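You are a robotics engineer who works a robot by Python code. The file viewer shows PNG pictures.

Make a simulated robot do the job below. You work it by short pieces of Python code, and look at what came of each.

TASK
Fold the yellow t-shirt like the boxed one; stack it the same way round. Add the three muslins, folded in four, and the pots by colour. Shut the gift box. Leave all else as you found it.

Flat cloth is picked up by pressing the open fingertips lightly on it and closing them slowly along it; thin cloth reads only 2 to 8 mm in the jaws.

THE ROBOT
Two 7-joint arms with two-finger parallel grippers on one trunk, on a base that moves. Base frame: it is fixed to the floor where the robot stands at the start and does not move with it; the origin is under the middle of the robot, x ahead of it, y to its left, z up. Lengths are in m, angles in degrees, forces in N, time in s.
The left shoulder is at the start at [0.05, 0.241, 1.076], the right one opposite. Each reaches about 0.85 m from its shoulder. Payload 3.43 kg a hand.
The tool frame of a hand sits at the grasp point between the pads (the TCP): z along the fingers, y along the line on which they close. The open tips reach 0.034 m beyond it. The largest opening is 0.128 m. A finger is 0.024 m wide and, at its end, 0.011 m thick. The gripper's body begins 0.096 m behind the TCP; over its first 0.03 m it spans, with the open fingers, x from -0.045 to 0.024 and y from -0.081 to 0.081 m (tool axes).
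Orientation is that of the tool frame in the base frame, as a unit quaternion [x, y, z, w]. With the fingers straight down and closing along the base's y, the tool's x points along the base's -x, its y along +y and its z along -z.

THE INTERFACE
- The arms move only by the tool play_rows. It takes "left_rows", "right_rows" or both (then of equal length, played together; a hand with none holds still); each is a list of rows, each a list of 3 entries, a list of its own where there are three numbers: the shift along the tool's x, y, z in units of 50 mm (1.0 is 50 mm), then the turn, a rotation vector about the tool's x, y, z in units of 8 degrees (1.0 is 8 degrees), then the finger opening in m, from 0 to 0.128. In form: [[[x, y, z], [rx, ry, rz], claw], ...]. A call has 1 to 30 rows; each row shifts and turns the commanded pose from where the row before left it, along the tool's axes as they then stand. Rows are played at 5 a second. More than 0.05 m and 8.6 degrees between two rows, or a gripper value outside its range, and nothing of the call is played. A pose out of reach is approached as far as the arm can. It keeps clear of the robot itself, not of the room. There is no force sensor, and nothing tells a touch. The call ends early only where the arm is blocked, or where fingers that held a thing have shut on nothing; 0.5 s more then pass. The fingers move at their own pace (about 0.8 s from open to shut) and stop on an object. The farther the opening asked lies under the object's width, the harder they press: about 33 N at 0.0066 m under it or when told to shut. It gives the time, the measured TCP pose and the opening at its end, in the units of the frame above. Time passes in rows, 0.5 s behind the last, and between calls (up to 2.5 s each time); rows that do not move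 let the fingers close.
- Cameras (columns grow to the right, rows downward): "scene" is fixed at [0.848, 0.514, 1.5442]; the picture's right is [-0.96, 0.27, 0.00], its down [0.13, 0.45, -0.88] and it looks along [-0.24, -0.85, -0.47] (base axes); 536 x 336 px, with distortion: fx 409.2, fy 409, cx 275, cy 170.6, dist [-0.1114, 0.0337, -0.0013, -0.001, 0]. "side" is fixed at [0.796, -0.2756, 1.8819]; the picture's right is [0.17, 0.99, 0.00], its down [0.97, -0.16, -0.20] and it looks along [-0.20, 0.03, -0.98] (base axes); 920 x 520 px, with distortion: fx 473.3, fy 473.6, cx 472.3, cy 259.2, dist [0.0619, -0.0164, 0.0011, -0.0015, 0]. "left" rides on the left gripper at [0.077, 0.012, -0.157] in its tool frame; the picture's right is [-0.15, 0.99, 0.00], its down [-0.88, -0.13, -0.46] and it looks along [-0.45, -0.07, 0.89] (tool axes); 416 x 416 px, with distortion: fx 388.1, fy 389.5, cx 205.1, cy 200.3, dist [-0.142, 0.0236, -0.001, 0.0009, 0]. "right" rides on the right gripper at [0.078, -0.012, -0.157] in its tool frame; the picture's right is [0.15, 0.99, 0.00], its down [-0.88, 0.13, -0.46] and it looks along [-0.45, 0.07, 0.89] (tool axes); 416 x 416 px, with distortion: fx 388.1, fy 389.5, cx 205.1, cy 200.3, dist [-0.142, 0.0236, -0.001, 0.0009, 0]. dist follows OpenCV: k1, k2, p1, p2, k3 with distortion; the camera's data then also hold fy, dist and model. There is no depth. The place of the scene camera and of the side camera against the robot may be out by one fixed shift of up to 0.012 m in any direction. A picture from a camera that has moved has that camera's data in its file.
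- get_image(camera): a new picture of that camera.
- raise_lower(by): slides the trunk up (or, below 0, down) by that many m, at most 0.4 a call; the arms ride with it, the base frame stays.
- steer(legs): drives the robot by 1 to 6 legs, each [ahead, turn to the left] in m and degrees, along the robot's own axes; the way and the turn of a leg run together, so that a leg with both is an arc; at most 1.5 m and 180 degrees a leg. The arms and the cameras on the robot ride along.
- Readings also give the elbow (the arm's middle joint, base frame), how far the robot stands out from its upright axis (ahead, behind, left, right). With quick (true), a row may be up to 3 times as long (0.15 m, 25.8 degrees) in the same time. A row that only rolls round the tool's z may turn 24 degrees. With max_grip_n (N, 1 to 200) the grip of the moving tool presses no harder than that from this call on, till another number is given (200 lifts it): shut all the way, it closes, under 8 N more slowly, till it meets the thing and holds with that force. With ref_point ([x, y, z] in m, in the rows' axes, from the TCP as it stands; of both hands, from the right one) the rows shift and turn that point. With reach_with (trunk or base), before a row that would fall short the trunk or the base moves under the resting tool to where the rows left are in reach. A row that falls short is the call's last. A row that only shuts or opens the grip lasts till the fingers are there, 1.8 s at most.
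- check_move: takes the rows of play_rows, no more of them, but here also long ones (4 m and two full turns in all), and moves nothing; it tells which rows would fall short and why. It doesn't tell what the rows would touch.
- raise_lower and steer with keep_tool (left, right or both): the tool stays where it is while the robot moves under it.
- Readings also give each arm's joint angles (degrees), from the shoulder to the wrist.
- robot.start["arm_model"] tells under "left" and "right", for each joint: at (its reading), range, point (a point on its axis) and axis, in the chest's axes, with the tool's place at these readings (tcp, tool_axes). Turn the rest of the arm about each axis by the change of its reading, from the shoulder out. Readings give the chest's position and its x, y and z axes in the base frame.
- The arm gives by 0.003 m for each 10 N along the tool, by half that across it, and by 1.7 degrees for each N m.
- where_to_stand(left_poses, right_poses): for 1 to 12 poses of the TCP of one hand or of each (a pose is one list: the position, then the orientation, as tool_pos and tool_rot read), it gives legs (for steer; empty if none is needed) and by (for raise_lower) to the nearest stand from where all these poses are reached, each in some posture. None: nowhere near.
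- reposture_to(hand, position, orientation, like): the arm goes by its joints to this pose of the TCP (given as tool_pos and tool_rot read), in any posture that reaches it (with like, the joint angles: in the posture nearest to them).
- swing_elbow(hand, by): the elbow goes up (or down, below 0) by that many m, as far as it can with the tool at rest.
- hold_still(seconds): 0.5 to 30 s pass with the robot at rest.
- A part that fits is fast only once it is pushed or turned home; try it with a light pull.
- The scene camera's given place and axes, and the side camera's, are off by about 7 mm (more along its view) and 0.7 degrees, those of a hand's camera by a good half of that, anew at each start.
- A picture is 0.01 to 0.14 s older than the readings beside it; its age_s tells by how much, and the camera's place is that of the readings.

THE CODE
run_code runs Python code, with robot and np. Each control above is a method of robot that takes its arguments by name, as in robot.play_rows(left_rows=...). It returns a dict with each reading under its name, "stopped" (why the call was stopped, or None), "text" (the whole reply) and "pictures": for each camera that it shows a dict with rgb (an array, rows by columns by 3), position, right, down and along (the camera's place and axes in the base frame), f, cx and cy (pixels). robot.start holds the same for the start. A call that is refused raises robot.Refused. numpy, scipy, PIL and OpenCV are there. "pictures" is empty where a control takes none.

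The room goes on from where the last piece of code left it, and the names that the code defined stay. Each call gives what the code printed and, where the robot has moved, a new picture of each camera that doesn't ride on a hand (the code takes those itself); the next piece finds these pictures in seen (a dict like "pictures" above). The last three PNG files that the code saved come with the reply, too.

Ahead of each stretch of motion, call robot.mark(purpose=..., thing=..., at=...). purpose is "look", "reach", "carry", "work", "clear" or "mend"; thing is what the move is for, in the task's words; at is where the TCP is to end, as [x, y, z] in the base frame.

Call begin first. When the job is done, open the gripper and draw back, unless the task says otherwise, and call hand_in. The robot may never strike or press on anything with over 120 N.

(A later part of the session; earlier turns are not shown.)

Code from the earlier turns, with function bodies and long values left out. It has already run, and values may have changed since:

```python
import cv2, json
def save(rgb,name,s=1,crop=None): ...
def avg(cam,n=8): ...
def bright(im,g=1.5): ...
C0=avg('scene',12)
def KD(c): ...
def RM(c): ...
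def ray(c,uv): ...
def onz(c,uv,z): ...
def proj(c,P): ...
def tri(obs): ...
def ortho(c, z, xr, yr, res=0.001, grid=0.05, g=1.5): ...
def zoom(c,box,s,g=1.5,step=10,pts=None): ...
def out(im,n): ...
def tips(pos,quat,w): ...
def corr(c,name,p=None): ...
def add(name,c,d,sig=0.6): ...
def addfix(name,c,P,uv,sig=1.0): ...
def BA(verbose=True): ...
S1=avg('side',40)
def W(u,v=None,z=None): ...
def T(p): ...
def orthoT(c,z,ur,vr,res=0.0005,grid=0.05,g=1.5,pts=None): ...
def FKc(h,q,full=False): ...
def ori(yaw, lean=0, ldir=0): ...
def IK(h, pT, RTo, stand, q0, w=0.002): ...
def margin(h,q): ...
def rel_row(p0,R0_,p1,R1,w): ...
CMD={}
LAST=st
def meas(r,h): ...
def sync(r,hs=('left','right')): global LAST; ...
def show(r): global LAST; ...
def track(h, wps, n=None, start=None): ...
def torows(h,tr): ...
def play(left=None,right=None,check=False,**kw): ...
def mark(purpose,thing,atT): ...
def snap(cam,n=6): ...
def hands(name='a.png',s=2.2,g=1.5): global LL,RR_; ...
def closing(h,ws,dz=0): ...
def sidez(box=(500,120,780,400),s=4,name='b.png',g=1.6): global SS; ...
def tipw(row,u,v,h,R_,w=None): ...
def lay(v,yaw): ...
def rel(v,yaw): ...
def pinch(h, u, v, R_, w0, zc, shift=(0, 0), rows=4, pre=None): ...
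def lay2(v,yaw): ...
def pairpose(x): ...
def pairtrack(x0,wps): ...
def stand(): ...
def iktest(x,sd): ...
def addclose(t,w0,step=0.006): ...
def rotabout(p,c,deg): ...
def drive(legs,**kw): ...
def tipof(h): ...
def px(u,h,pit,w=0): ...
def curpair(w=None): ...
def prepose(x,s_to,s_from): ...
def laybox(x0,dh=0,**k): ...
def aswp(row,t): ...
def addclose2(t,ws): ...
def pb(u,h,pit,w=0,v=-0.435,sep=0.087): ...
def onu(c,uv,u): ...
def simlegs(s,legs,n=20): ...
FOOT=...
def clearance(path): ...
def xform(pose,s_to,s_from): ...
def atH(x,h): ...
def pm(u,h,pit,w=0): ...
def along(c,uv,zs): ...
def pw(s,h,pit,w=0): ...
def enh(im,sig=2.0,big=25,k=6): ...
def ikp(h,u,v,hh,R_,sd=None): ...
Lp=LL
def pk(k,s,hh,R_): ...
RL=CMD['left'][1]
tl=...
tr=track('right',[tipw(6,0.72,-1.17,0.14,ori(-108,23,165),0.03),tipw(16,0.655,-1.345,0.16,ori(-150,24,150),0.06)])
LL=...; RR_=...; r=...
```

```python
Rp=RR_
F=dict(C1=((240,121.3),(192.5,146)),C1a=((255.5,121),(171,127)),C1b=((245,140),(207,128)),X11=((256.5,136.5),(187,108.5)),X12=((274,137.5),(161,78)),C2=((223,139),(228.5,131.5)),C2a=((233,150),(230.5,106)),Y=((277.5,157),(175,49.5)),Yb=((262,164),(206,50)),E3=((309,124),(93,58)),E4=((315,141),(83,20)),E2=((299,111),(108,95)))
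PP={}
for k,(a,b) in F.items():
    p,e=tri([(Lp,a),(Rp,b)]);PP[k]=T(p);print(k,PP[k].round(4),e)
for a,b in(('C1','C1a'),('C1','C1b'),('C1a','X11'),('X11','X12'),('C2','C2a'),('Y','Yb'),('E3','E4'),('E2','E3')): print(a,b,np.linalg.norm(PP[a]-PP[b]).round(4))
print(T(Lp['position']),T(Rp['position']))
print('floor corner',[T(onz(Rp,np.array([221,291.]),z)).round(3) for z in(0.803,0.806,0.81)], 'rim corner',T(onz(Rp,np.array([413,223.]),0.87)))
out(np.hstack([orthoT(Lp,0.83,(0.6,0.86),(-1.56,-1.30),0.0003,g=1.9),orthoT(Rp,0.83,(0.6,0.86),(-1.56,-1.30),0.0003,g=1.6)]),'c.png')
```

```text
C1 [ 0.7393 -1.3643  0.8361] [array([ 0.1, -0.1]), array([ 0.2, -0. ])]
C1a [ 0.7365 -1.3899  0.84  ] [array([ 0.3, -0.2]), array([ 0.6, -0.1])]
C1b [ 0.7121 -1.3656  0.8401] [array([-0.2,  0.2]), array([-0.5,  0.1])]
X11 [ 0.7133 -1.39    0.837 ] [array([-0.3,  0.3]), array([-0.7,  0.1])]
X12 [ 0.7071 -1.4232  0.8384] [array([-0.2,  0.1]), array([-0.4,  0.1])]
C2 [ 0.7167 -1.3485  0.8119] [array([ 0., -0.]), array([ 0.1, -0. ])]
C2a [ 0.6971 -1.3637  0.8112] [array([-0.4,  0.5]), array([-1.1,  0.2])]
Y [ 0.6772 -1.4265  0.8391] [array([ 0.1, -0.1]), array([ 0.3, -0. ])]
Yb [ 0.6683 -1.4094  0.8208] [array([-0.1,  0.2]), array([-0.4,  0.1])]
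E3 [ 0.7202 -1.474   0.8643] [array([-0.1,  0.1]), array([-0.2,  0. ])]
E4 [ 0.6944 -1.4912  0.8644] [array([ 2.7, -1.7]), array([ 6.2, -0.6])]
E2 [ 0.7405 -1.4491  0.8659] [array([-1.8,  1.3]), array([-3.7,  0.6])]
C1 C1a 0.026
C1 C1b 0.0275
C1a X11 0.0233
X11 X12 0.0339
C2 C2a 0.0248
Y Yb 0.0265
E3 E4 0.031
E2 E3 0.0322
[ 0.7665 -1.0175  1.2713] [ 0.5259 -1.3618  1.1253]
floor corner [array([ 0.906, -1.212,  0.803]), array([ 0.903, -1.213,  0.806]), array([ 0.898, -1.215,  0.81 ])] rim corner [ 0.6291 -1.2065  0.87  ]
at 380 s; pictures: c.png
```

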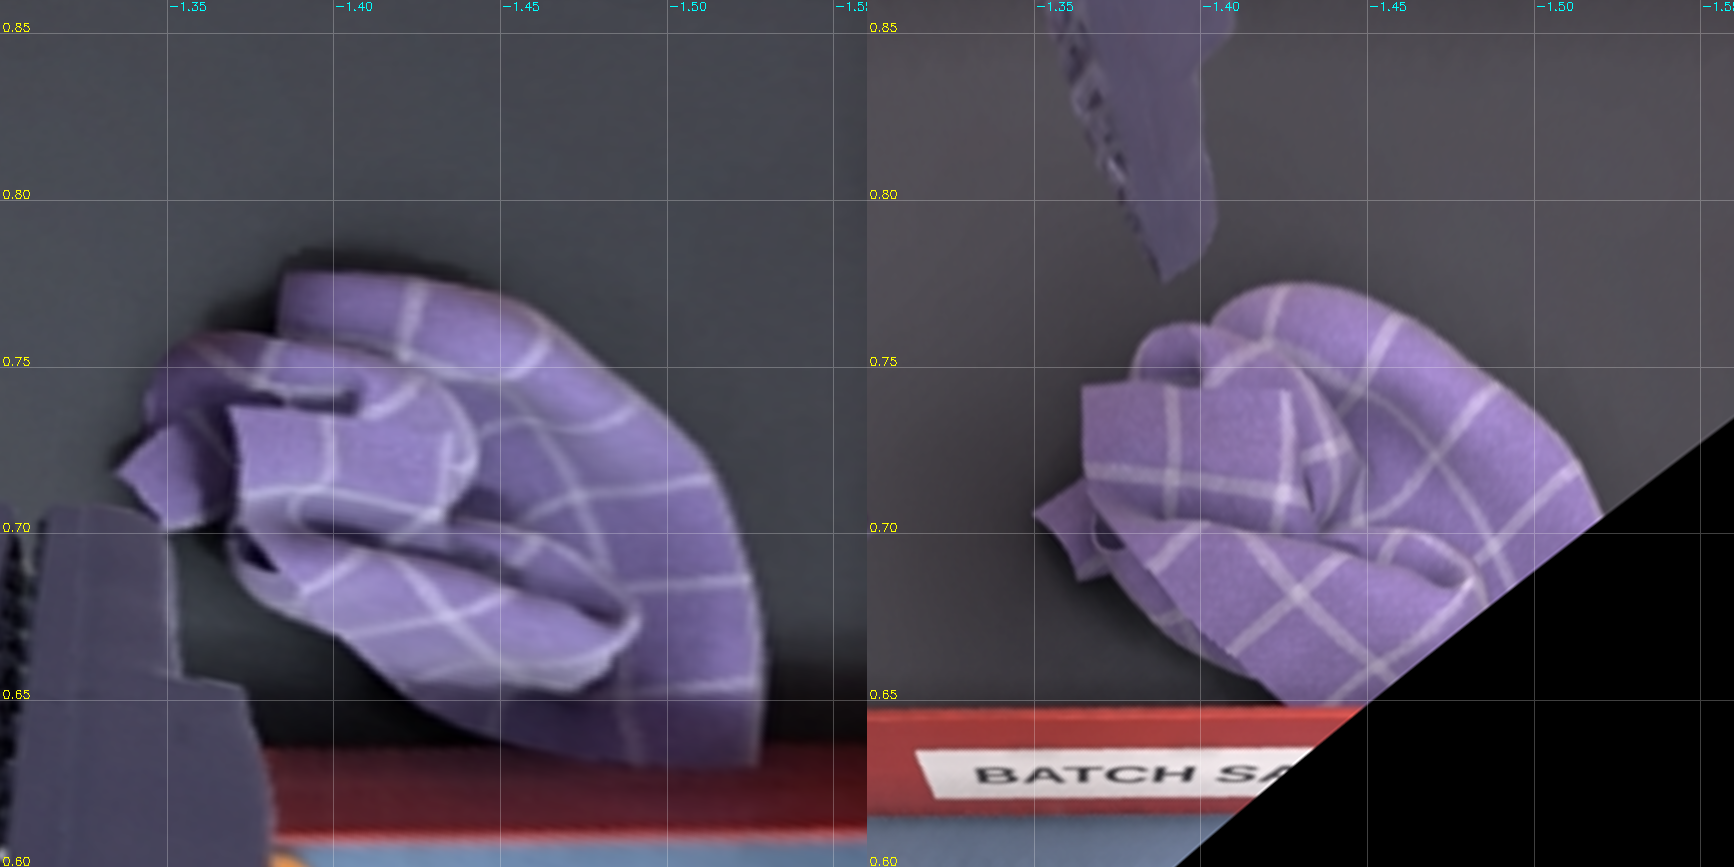

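```python
s_now=stand()
legs=[[0,-46],[0.245,0],[0,32]]
P=simlegs(s_now,legs);s_to=tuple(P[-1])+(s_now[3],);print(np.round(s_to,3),clearance(P))
for yw in(-90,-135): ikp('right',0.72,-1.374,0.03,ori(yw),s_to)
ikp('right',0.62,-1.45,0.15,ori(-110,10,170),s_to)
for yw in(45,90,135): ikp('left',0.71,-1.36,0.006,ori(yw),s_to)
tr=track('right',[tipw(13,0.525,-1.14,0.17,ori(-90,10,170),0.05)])
r=play(None,tr,check=True)
if 'every row' in r['text']:
    mark('reach','lilac muslin',(0.72,-1.374,0.865))
    r=play(None,tr)
    r=drive(legs);print(stand(),tipof('left'),tipof('right'))
```

```text
[  0.25   -0.951 -41.8     1.077] 0.0368424308220938
   right (0.72, -1.374, 0.03) [  92.  -18.  -91.    8.   92.  -90. -105.] 0.0115 m 5 [ 0.42 -1.27  1.09]
   right (0.72, -1.374, 0.03) [ 92. -18. -91.   8.  92. -90. -60.] 0.0114 m 5 [ 0.42 -1.27  1.09]
   right (0.62, -1.45, 0.15) [ 110.   20. -100.   62.  106.  -87.  -71.] 0.0 m 28 [ 0.28 -1.42  1.18]
   left (0.71, -1.36, 0.006) [ 90. -17. -92.  12.  92. -89. -64.] 0.0017 m 6 [ 0.59 -1.08  1.08]
   left (0.71, -1.36, 0.006) [ 90. -17. -92.  12.  92. -89. -19.] 0.0017 m 6 [ 0.59 -1.08  1.08]
   left (0.71, -1.36, 0.006) [ 90. -17. -92.  12.  92. -89.  26.] 0.0017 m 6 [ 0.59 -1.08  1.08]
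right rows 13 max step 0.54 max turn 0.88
every row is in reach
t 383.4 stopped None base [0.2579, -0.6924, -21.6] chest z 1.0768
  left [ 0.598  -0.9607  0.9838] err mm [-0.3  0.1  1.1] rot err [-0.3  0.2 -0.2] w 0.0304 q [116  17 -99  89 110 -74   4]
  right [ 0.5194 -1.1386  1.003 ] err mm [ 0.2  0.4 -0.5] rot err [ 0.  -0.1  0.2] w 0.0497 q [ 120   44 -101   97  106  -89  -67]
t 391.5 stopped stopped in leg 2: the robot was blocked (the scanner: something stands in the base's way); the commanded pose is now the measured one base [0.3356, -0.8882, -68.1] chest z 1.0768
  left [ 0.3493 -1.3831  0.9836] err mm [0. 0. 0.] rot err [0. 0. 0.] w 0.0304 q [116  16 -99  89 110 -74   4]
  right [ 0.1658 -1.4493  1.0034] err mm [0. 0. 0.] rot err [0. 0. 0.] w 0.0497 q [ 120   45 -101   97  106  -89  -67]
(np.float64(0.23771203577101954), np.float64(-0.9192494699751518), -74.3, 1.0768) [ 0.3437 -1.3905  0.9509] [ 0.1693 -1.4543  0.9699]
at 392 s; pictures: scene, side
```

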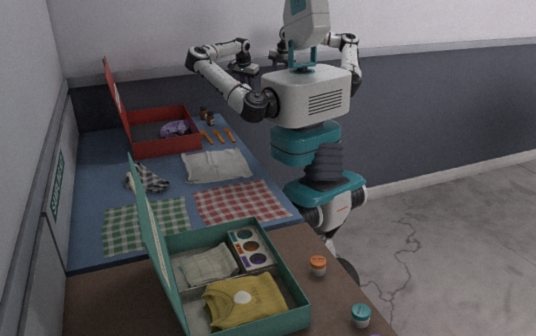

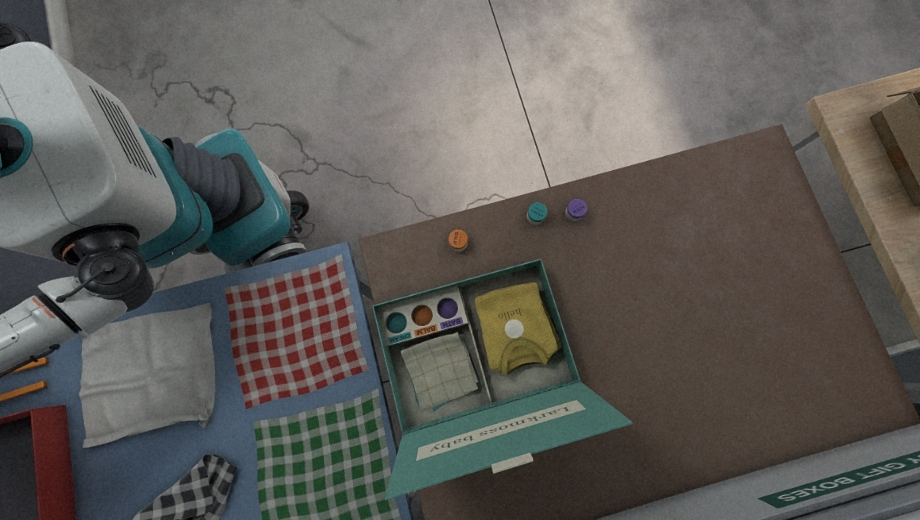

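```python
s_now=stand()
legs=[[0,33],[0.04,0]]
P=simlegs(s_now,legs);s_to=tuple(P[-1])+(s_now[3],);print(np.round(s_to,3),clearance(P))
ikp('right',0.72,-1.374,0.03,ori(-90,6,150),s_to);ikp('left',0.71,-1.36,0.006,ori(90,6,110),s_to)
mark('reach','lilac muslin',(0.72,-1.374,0.865))
r=drive(legs);print(stand(),tipof('left'),tipof('right'))
hands()
```

```text
[  0.268  -0.946 -41.3     1.077] 0.09515067721256133
   right (0.72, -1.374, 0.03) [ 95.  -1. -97.  41.  95. -84. -89.] 0.0 m 22 [ 0.4  -1.34  1.1 ]
   left (0.71, -1.36, 0.006) [ 92.  -5. -95.  41.  94. -82.  -3.] 0.0 m 18 [ 0.66 -1.04  1.08]
t 394.0 stopped stopped in leg 1: the robot was blocked (the scanner: something stands in the base's way); the commanded pose is now the measured one base [0.3352, -0.8832, -65.5] chest z 1.0768
  left [ 0.3706 -1.3774  0.9836] err mm [0. 0. 0.] rot err [0. 0. 0.] w 0.0304 q [116  16 -99  89 110 -74   4]
  right [ 0.1904 -1.452   1.0034] err mm [0. 0. 0.] rot err [0. 0. 0.] w 0.0497 q [ 120   45 -101   97  106  -89  -67]
(np.float64(0.23785437216396074), np.float64(-0.9142355154130077), -71.7, 1.0768) [ 0.3655 -1.3851  0.9509] [ 0.1942 -1.4567  0.9699]
at 394 s; pictures: scene, side, a.png
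```

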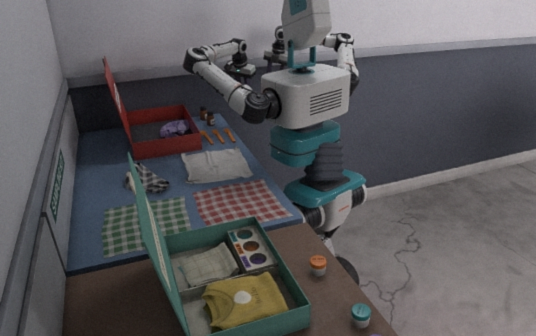

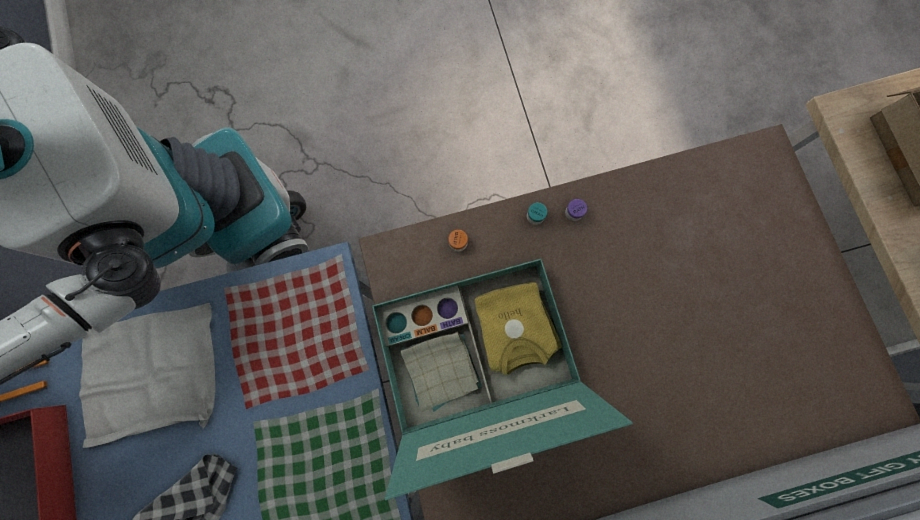

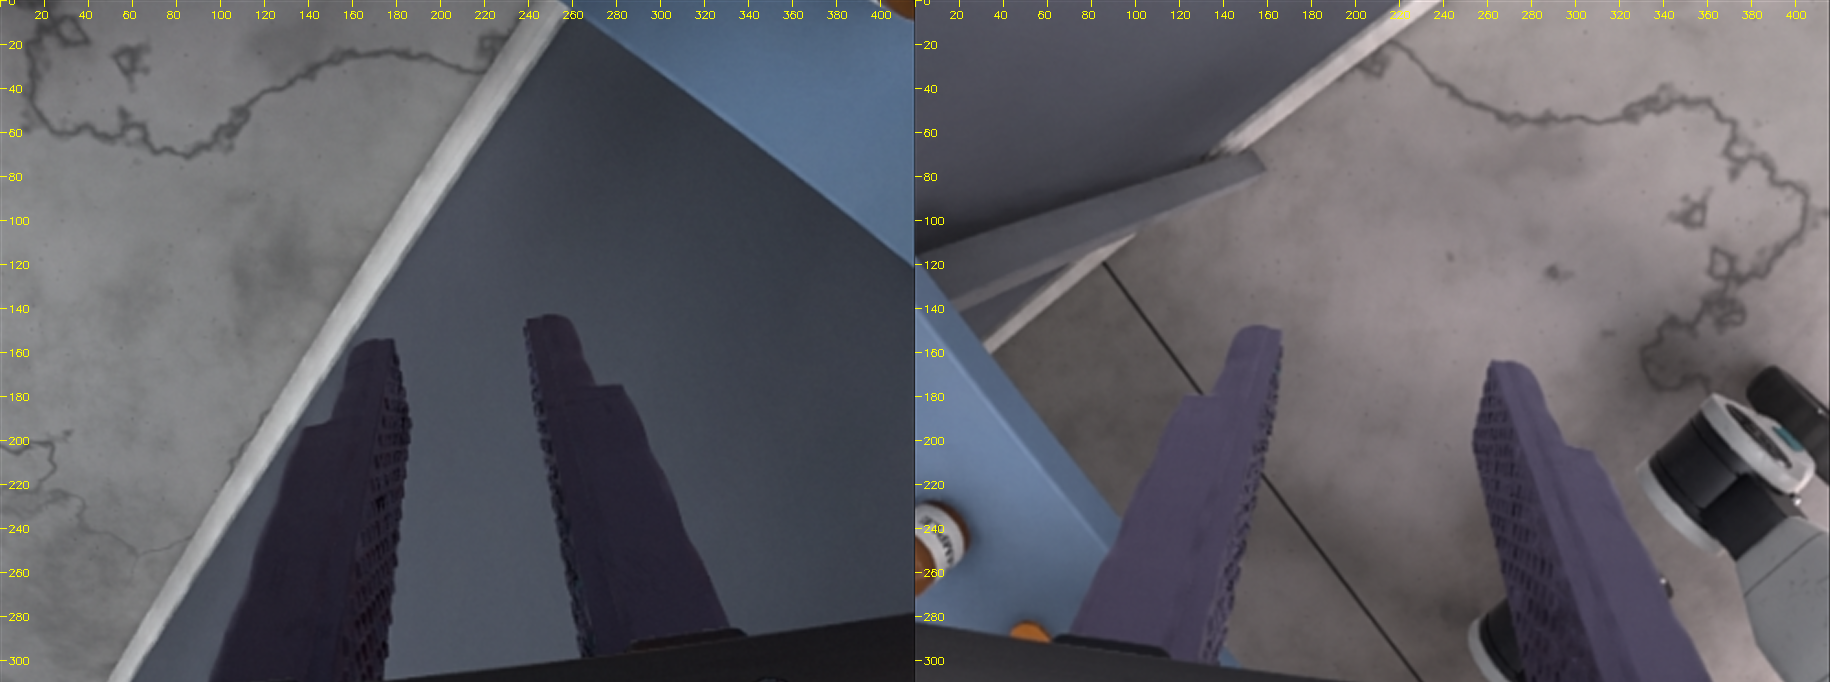

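```python
import linecache
print(FOOT.min(0),FOOT.max(0),len(FOOT))
```

```text
[-0.28  -0.235] [0.21  0.235] 12
at 394 s; pictures: none, as the robot has not moved
```

```python
hands('a.png')
SS=snap('side',8);SC=snap('scene',8)
out(cv2.resize(bright(SS['rgb'],1.4),None,fx=1.6,fy=1.6,interpolation=cv2.INTER_CUBIC),'b.png')
out(cv2.resize(bright(SC['rgb'],1.3),None,fx=2.6,fy=2.6,interpolation=cv2.INTER_CUBIC),'c.png')
print(stand());show(LAST);print(LAST['text'])
```

```text
(np.float64(0.23785437216396074), np.float64(-0.9142355154130077), -71.7, 1.0768)
t 394.0 stopped stopped in leg 1: the robot was blocked (the scanner: something stands in the base's way); the commanded pose is now the measured one base [0.3352, -0.8832, -65.5] chest z 1.0768
  left [ 0.3706 -1.3774  0.9836] err mm [0. 0. 0.] rot err [0. 0. 0.] w 0.0304 q [116  16 -99  89 110 -74   4]
  right [ 0.1904 -1.452   1.0034] err mm [0. 0. 0.] rot err [0. 0. 0.] w 0.0497 q [ 120   45 -101   97  106  -89  -67]
time_s: 394.0
left_tool_pos: [0.5172, -1.3293, 0.9836]
left_tool_rot: [0.908, 0.396, -0.107, 0.086]
left_gripper_width: 0.0304
left_joint angles: [116.0, 16.4, -99.2, 89.0, 109.8, -74.2, 3.8]
left_elbow: [0.75, -1.05, 1.207]
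right_tool_pos: [0.3461, -1.4229, 1.0034]
right_tool_rot: [-0.442, 0.893, -0.085, 0.028]
right_gripper_width: 0.0497
right_joint angles: [119.6, 44.9, -101.1, 96.7, 106.4, -88.8, -67.1]
right_elbow: [0.034, -1.302, 1.189]
trunk travel left (down, up): [-0.248, 0.153]
robot x, y, heading: [0.3352, -0.8832, -65.5]
stands out: [0.55, 0.28, 0.37, 0.51]
chest position: [0.3336, -0.8846, 1.0768]
chest axes: [[0.4157, -0.9095, 0.0001], [0.9095, 0.4157, 0.0001], [-0.0002, 0.0, 1.0]]
stopped in leg 1: the robot was blocked (the scanner: something stands in the base's way); the commanded pose is now the measured one
at 394 s; pictures: a.png, b.png, c.png
```

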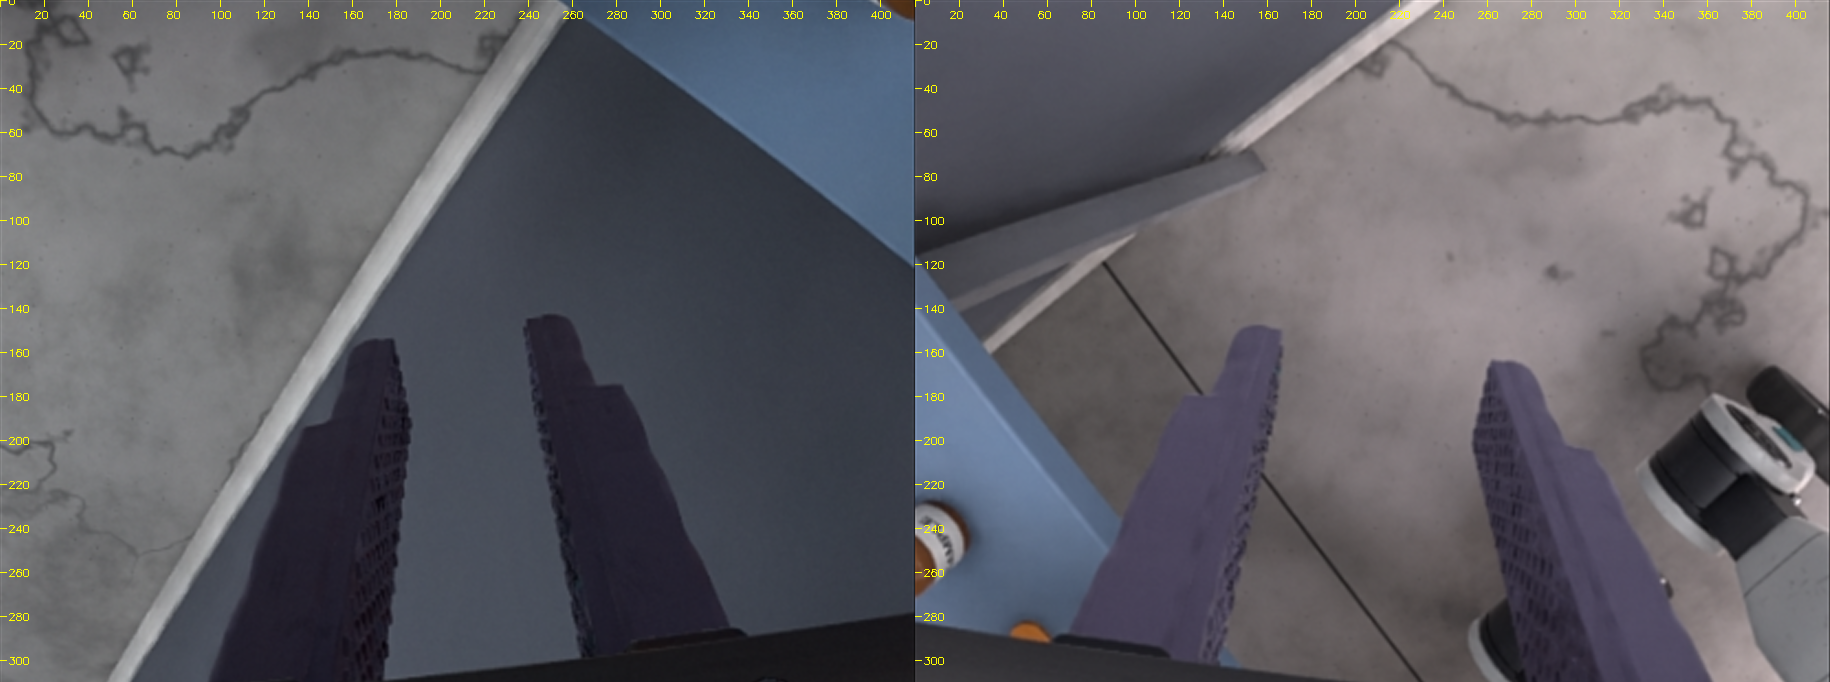

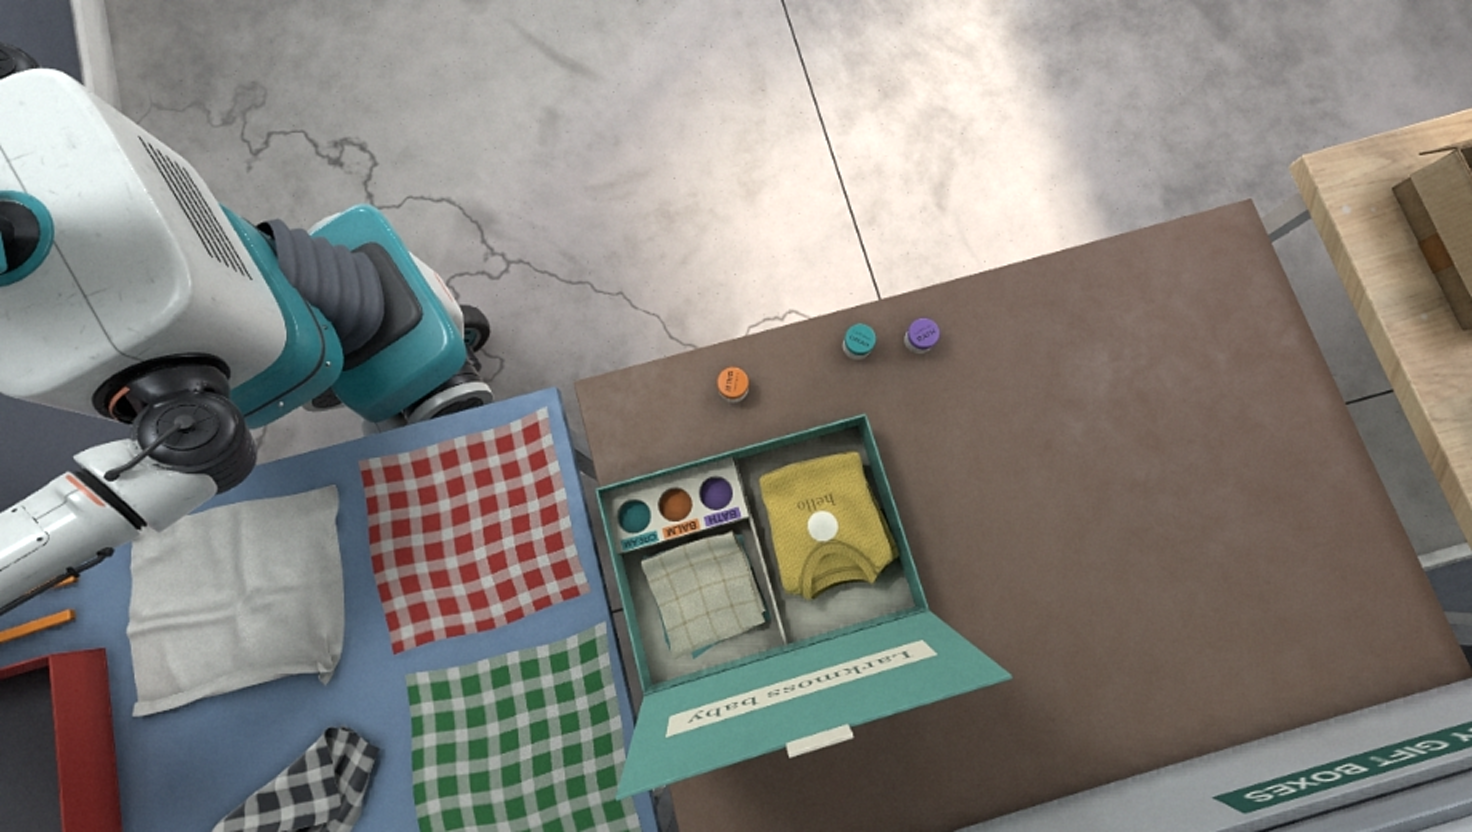

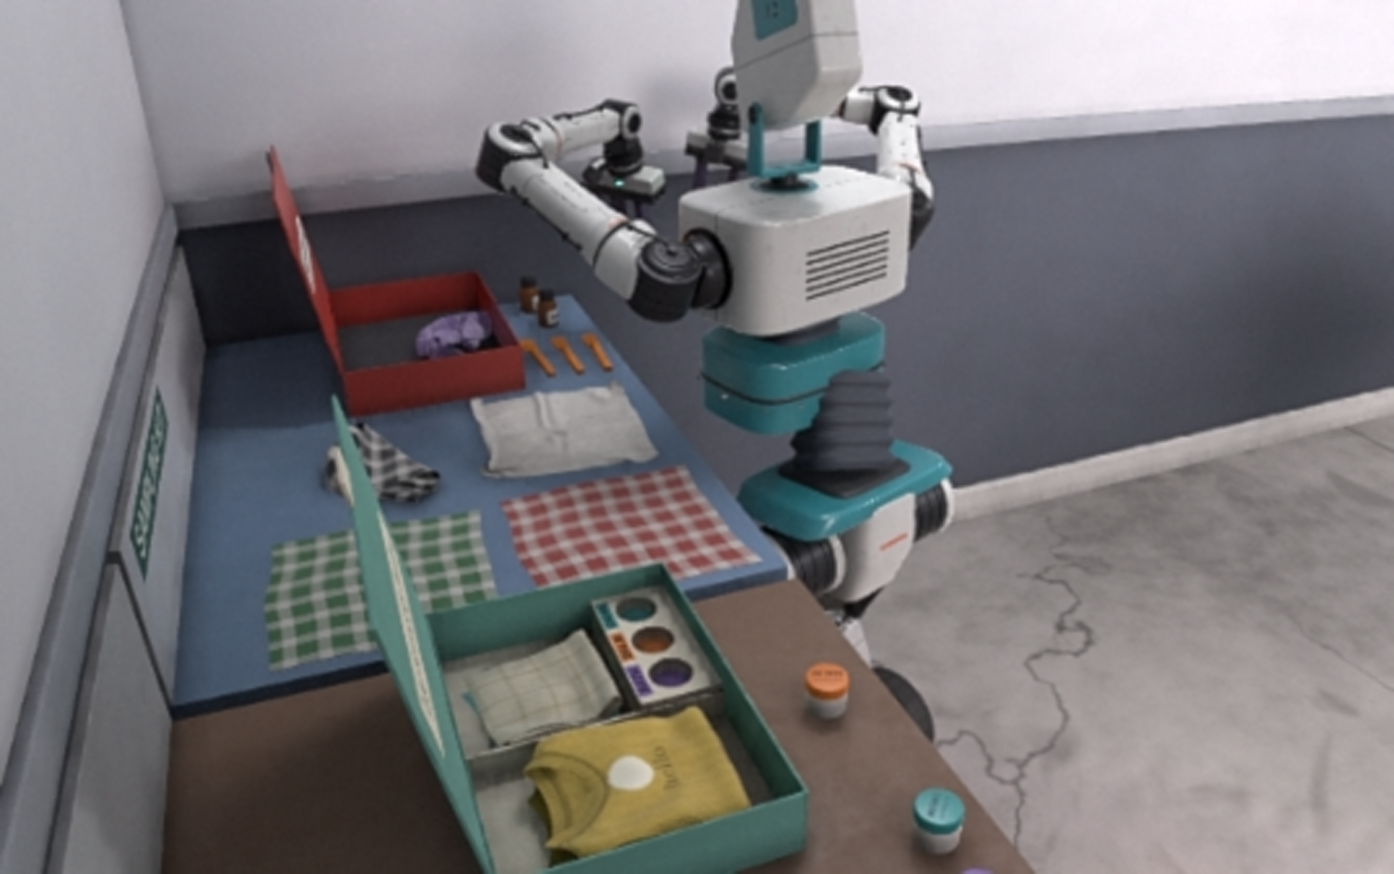

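```python
print(type(Lp),type(Rp),Lp['position'],Rp['position'],T(Lp['position']),T(Rp['position']))
out(np.hstack([zoom(Lp,(0,0,416,416),2.2,1.6,20),zoom(Rp,(0,0,416,416),2.2,1.6,20)]),'a.png')
out(np.hstack([orthoT(Lp,0.83,(0.58,0.86),(-1.58,-1.28),0.0004,0.02,1.7),orthoT(Rp,0.83,(0.58,0.86),(-1.58,-1.28),0.0004,0.02,1.7)]),'b.png')
out(zoom(SC,(110,85,230,165),10,1.5,10),'c.png')
```

```text
<class 'dict'> <class 'dict'> [ 0.8719 -0.9288  1.2713] [ 0.6699 -1.2971  1.1253] [ 0.7665 -1.0175  1.2713] [ 0.5259 -1.3618  1.1253]
at 394 s; pictures: a.png, b.png, c.png
```

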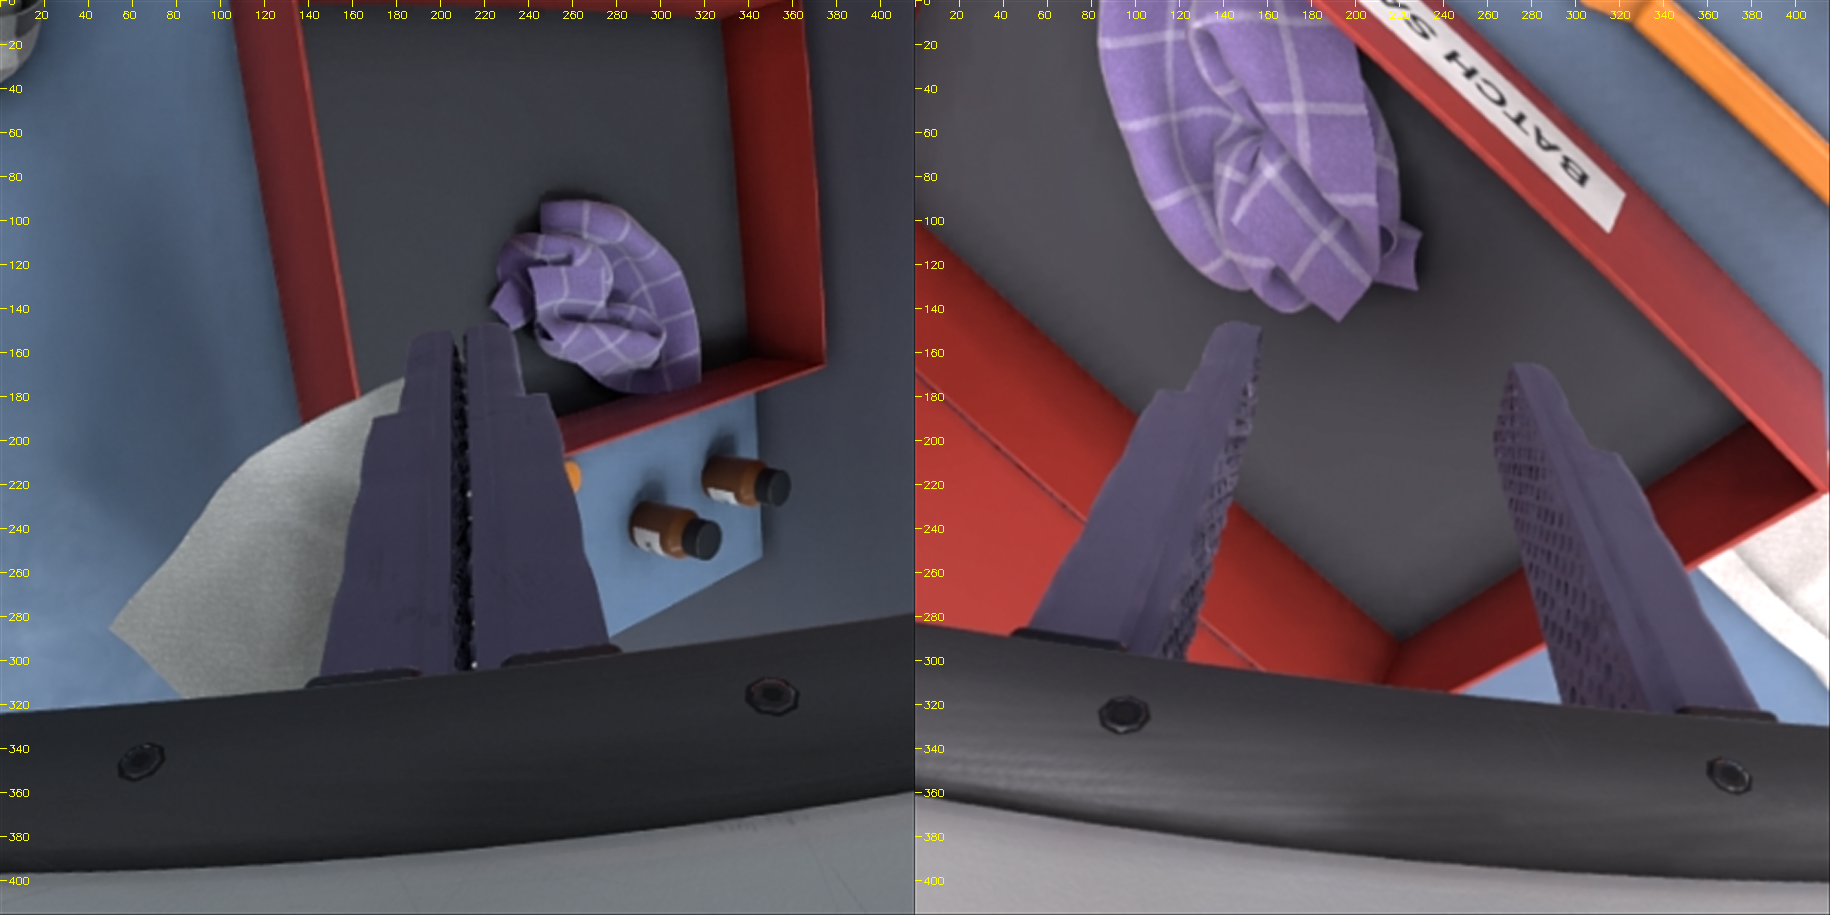

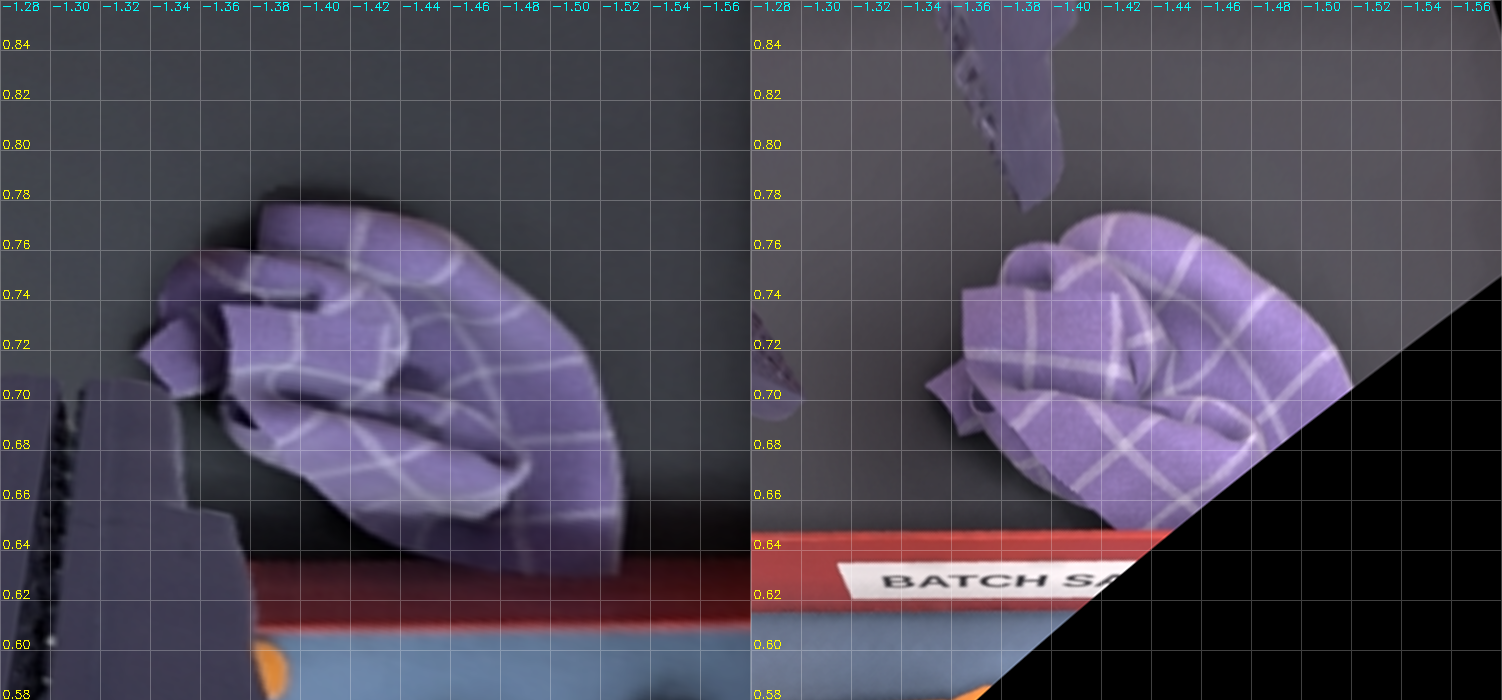

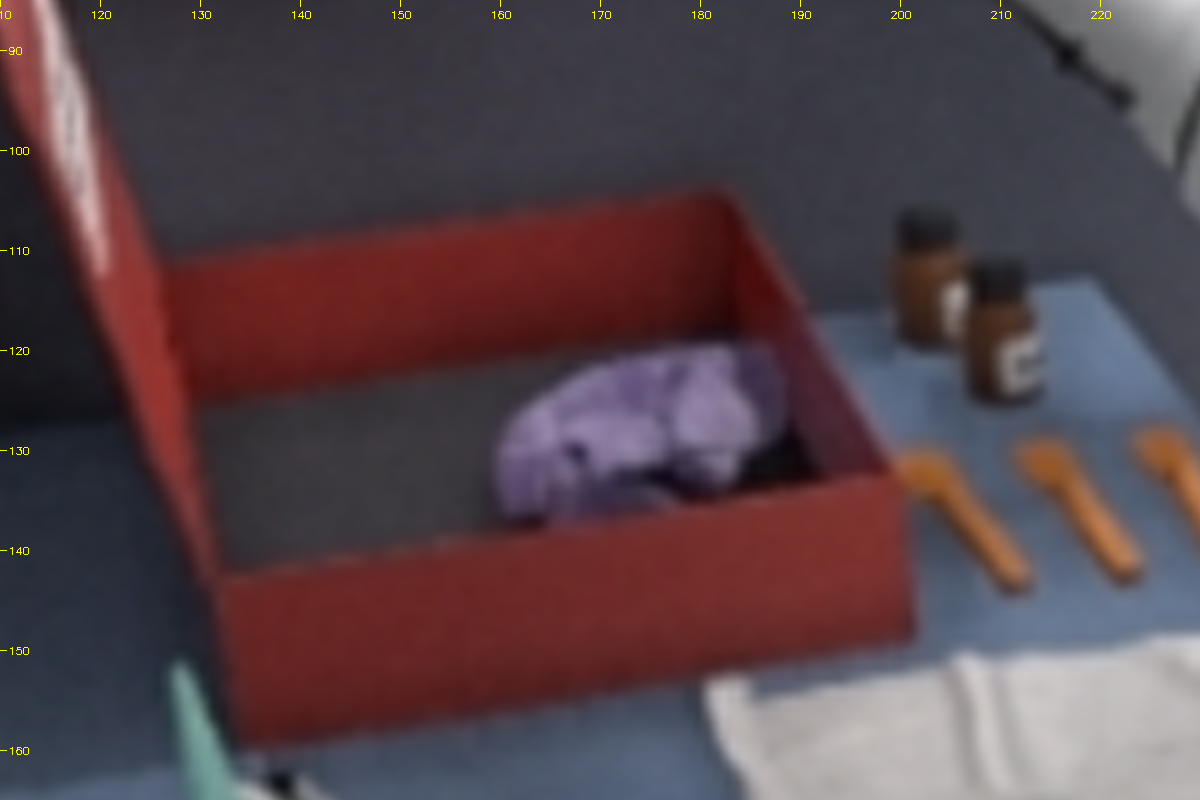

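```python
out(cv2.resize(bright(S1['rgb'],1.4),None,fx=1.7,fy=1.7,interpolation=cv2.INTER_CUBIC),'b.png')
out(cv2.resize(bright(C0['rgb'],1.3),None,fx=2.8,fy=2.8,interpolation=cv2.INTER_CUBIC),'c.png')
```

```text
at 394 s; pictures: b.png, c.png
```

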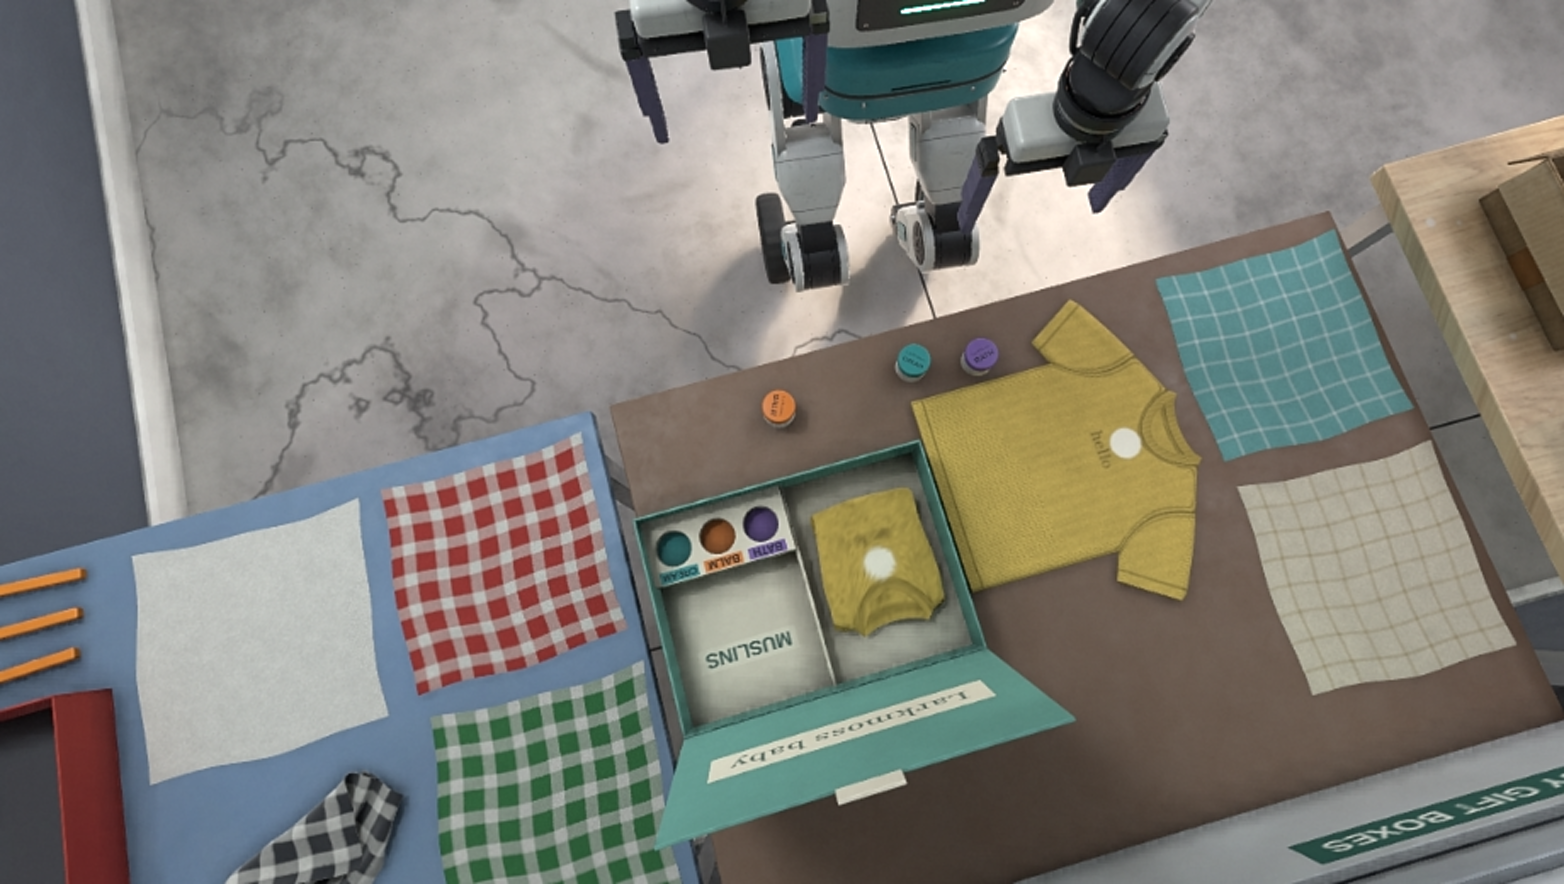

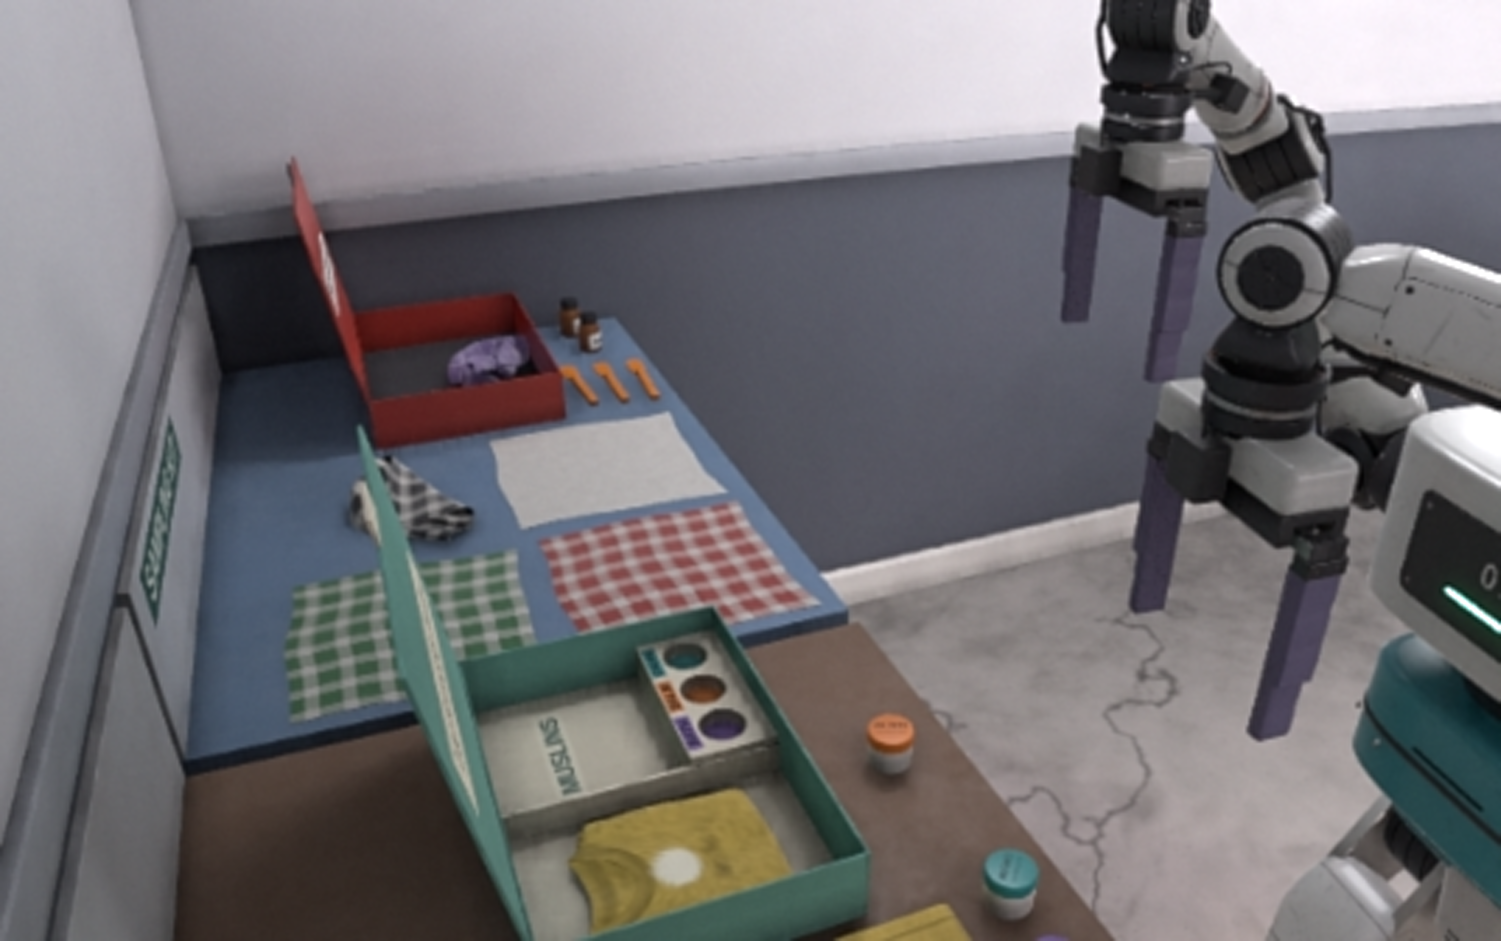

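```python
sd=stand()
def robpt(x,y,z,s=None):
    s=s or sd;a=np.radians(s[2]);return np.array([s[0]+x*np.cos(a)-y*np.sin(a),s[1]+x*np.sin(a)+y*np.cos(a),z])
def torob(p,s=None):
    s=s or sd;a=np.radians(s[2]);d=np.array(p[:2])-s[:2];return np.array([d[0]*np.cos(a)+d[1]*np.sin(a),-d[0]*np.sin(a)+d[1]*np.cos(a),p[2]])
edge=[W([0.432,v,0.8]) for v in np.arange(-1.5,-0.5,0.05)]
out(zoom(SS,(120,110,340,300),5,1.5,10,proj(SS,edge)),'a.png')
out(zoom(SC,(240,100,390,280),6,1.5,10,proj(SC,edge)),'b.png')
out(zoom(S1,(420,0,620,190),5,1.5,10),'c.png')
```

```text
at 394 s; pictures: a.png, b.png, c.png
```

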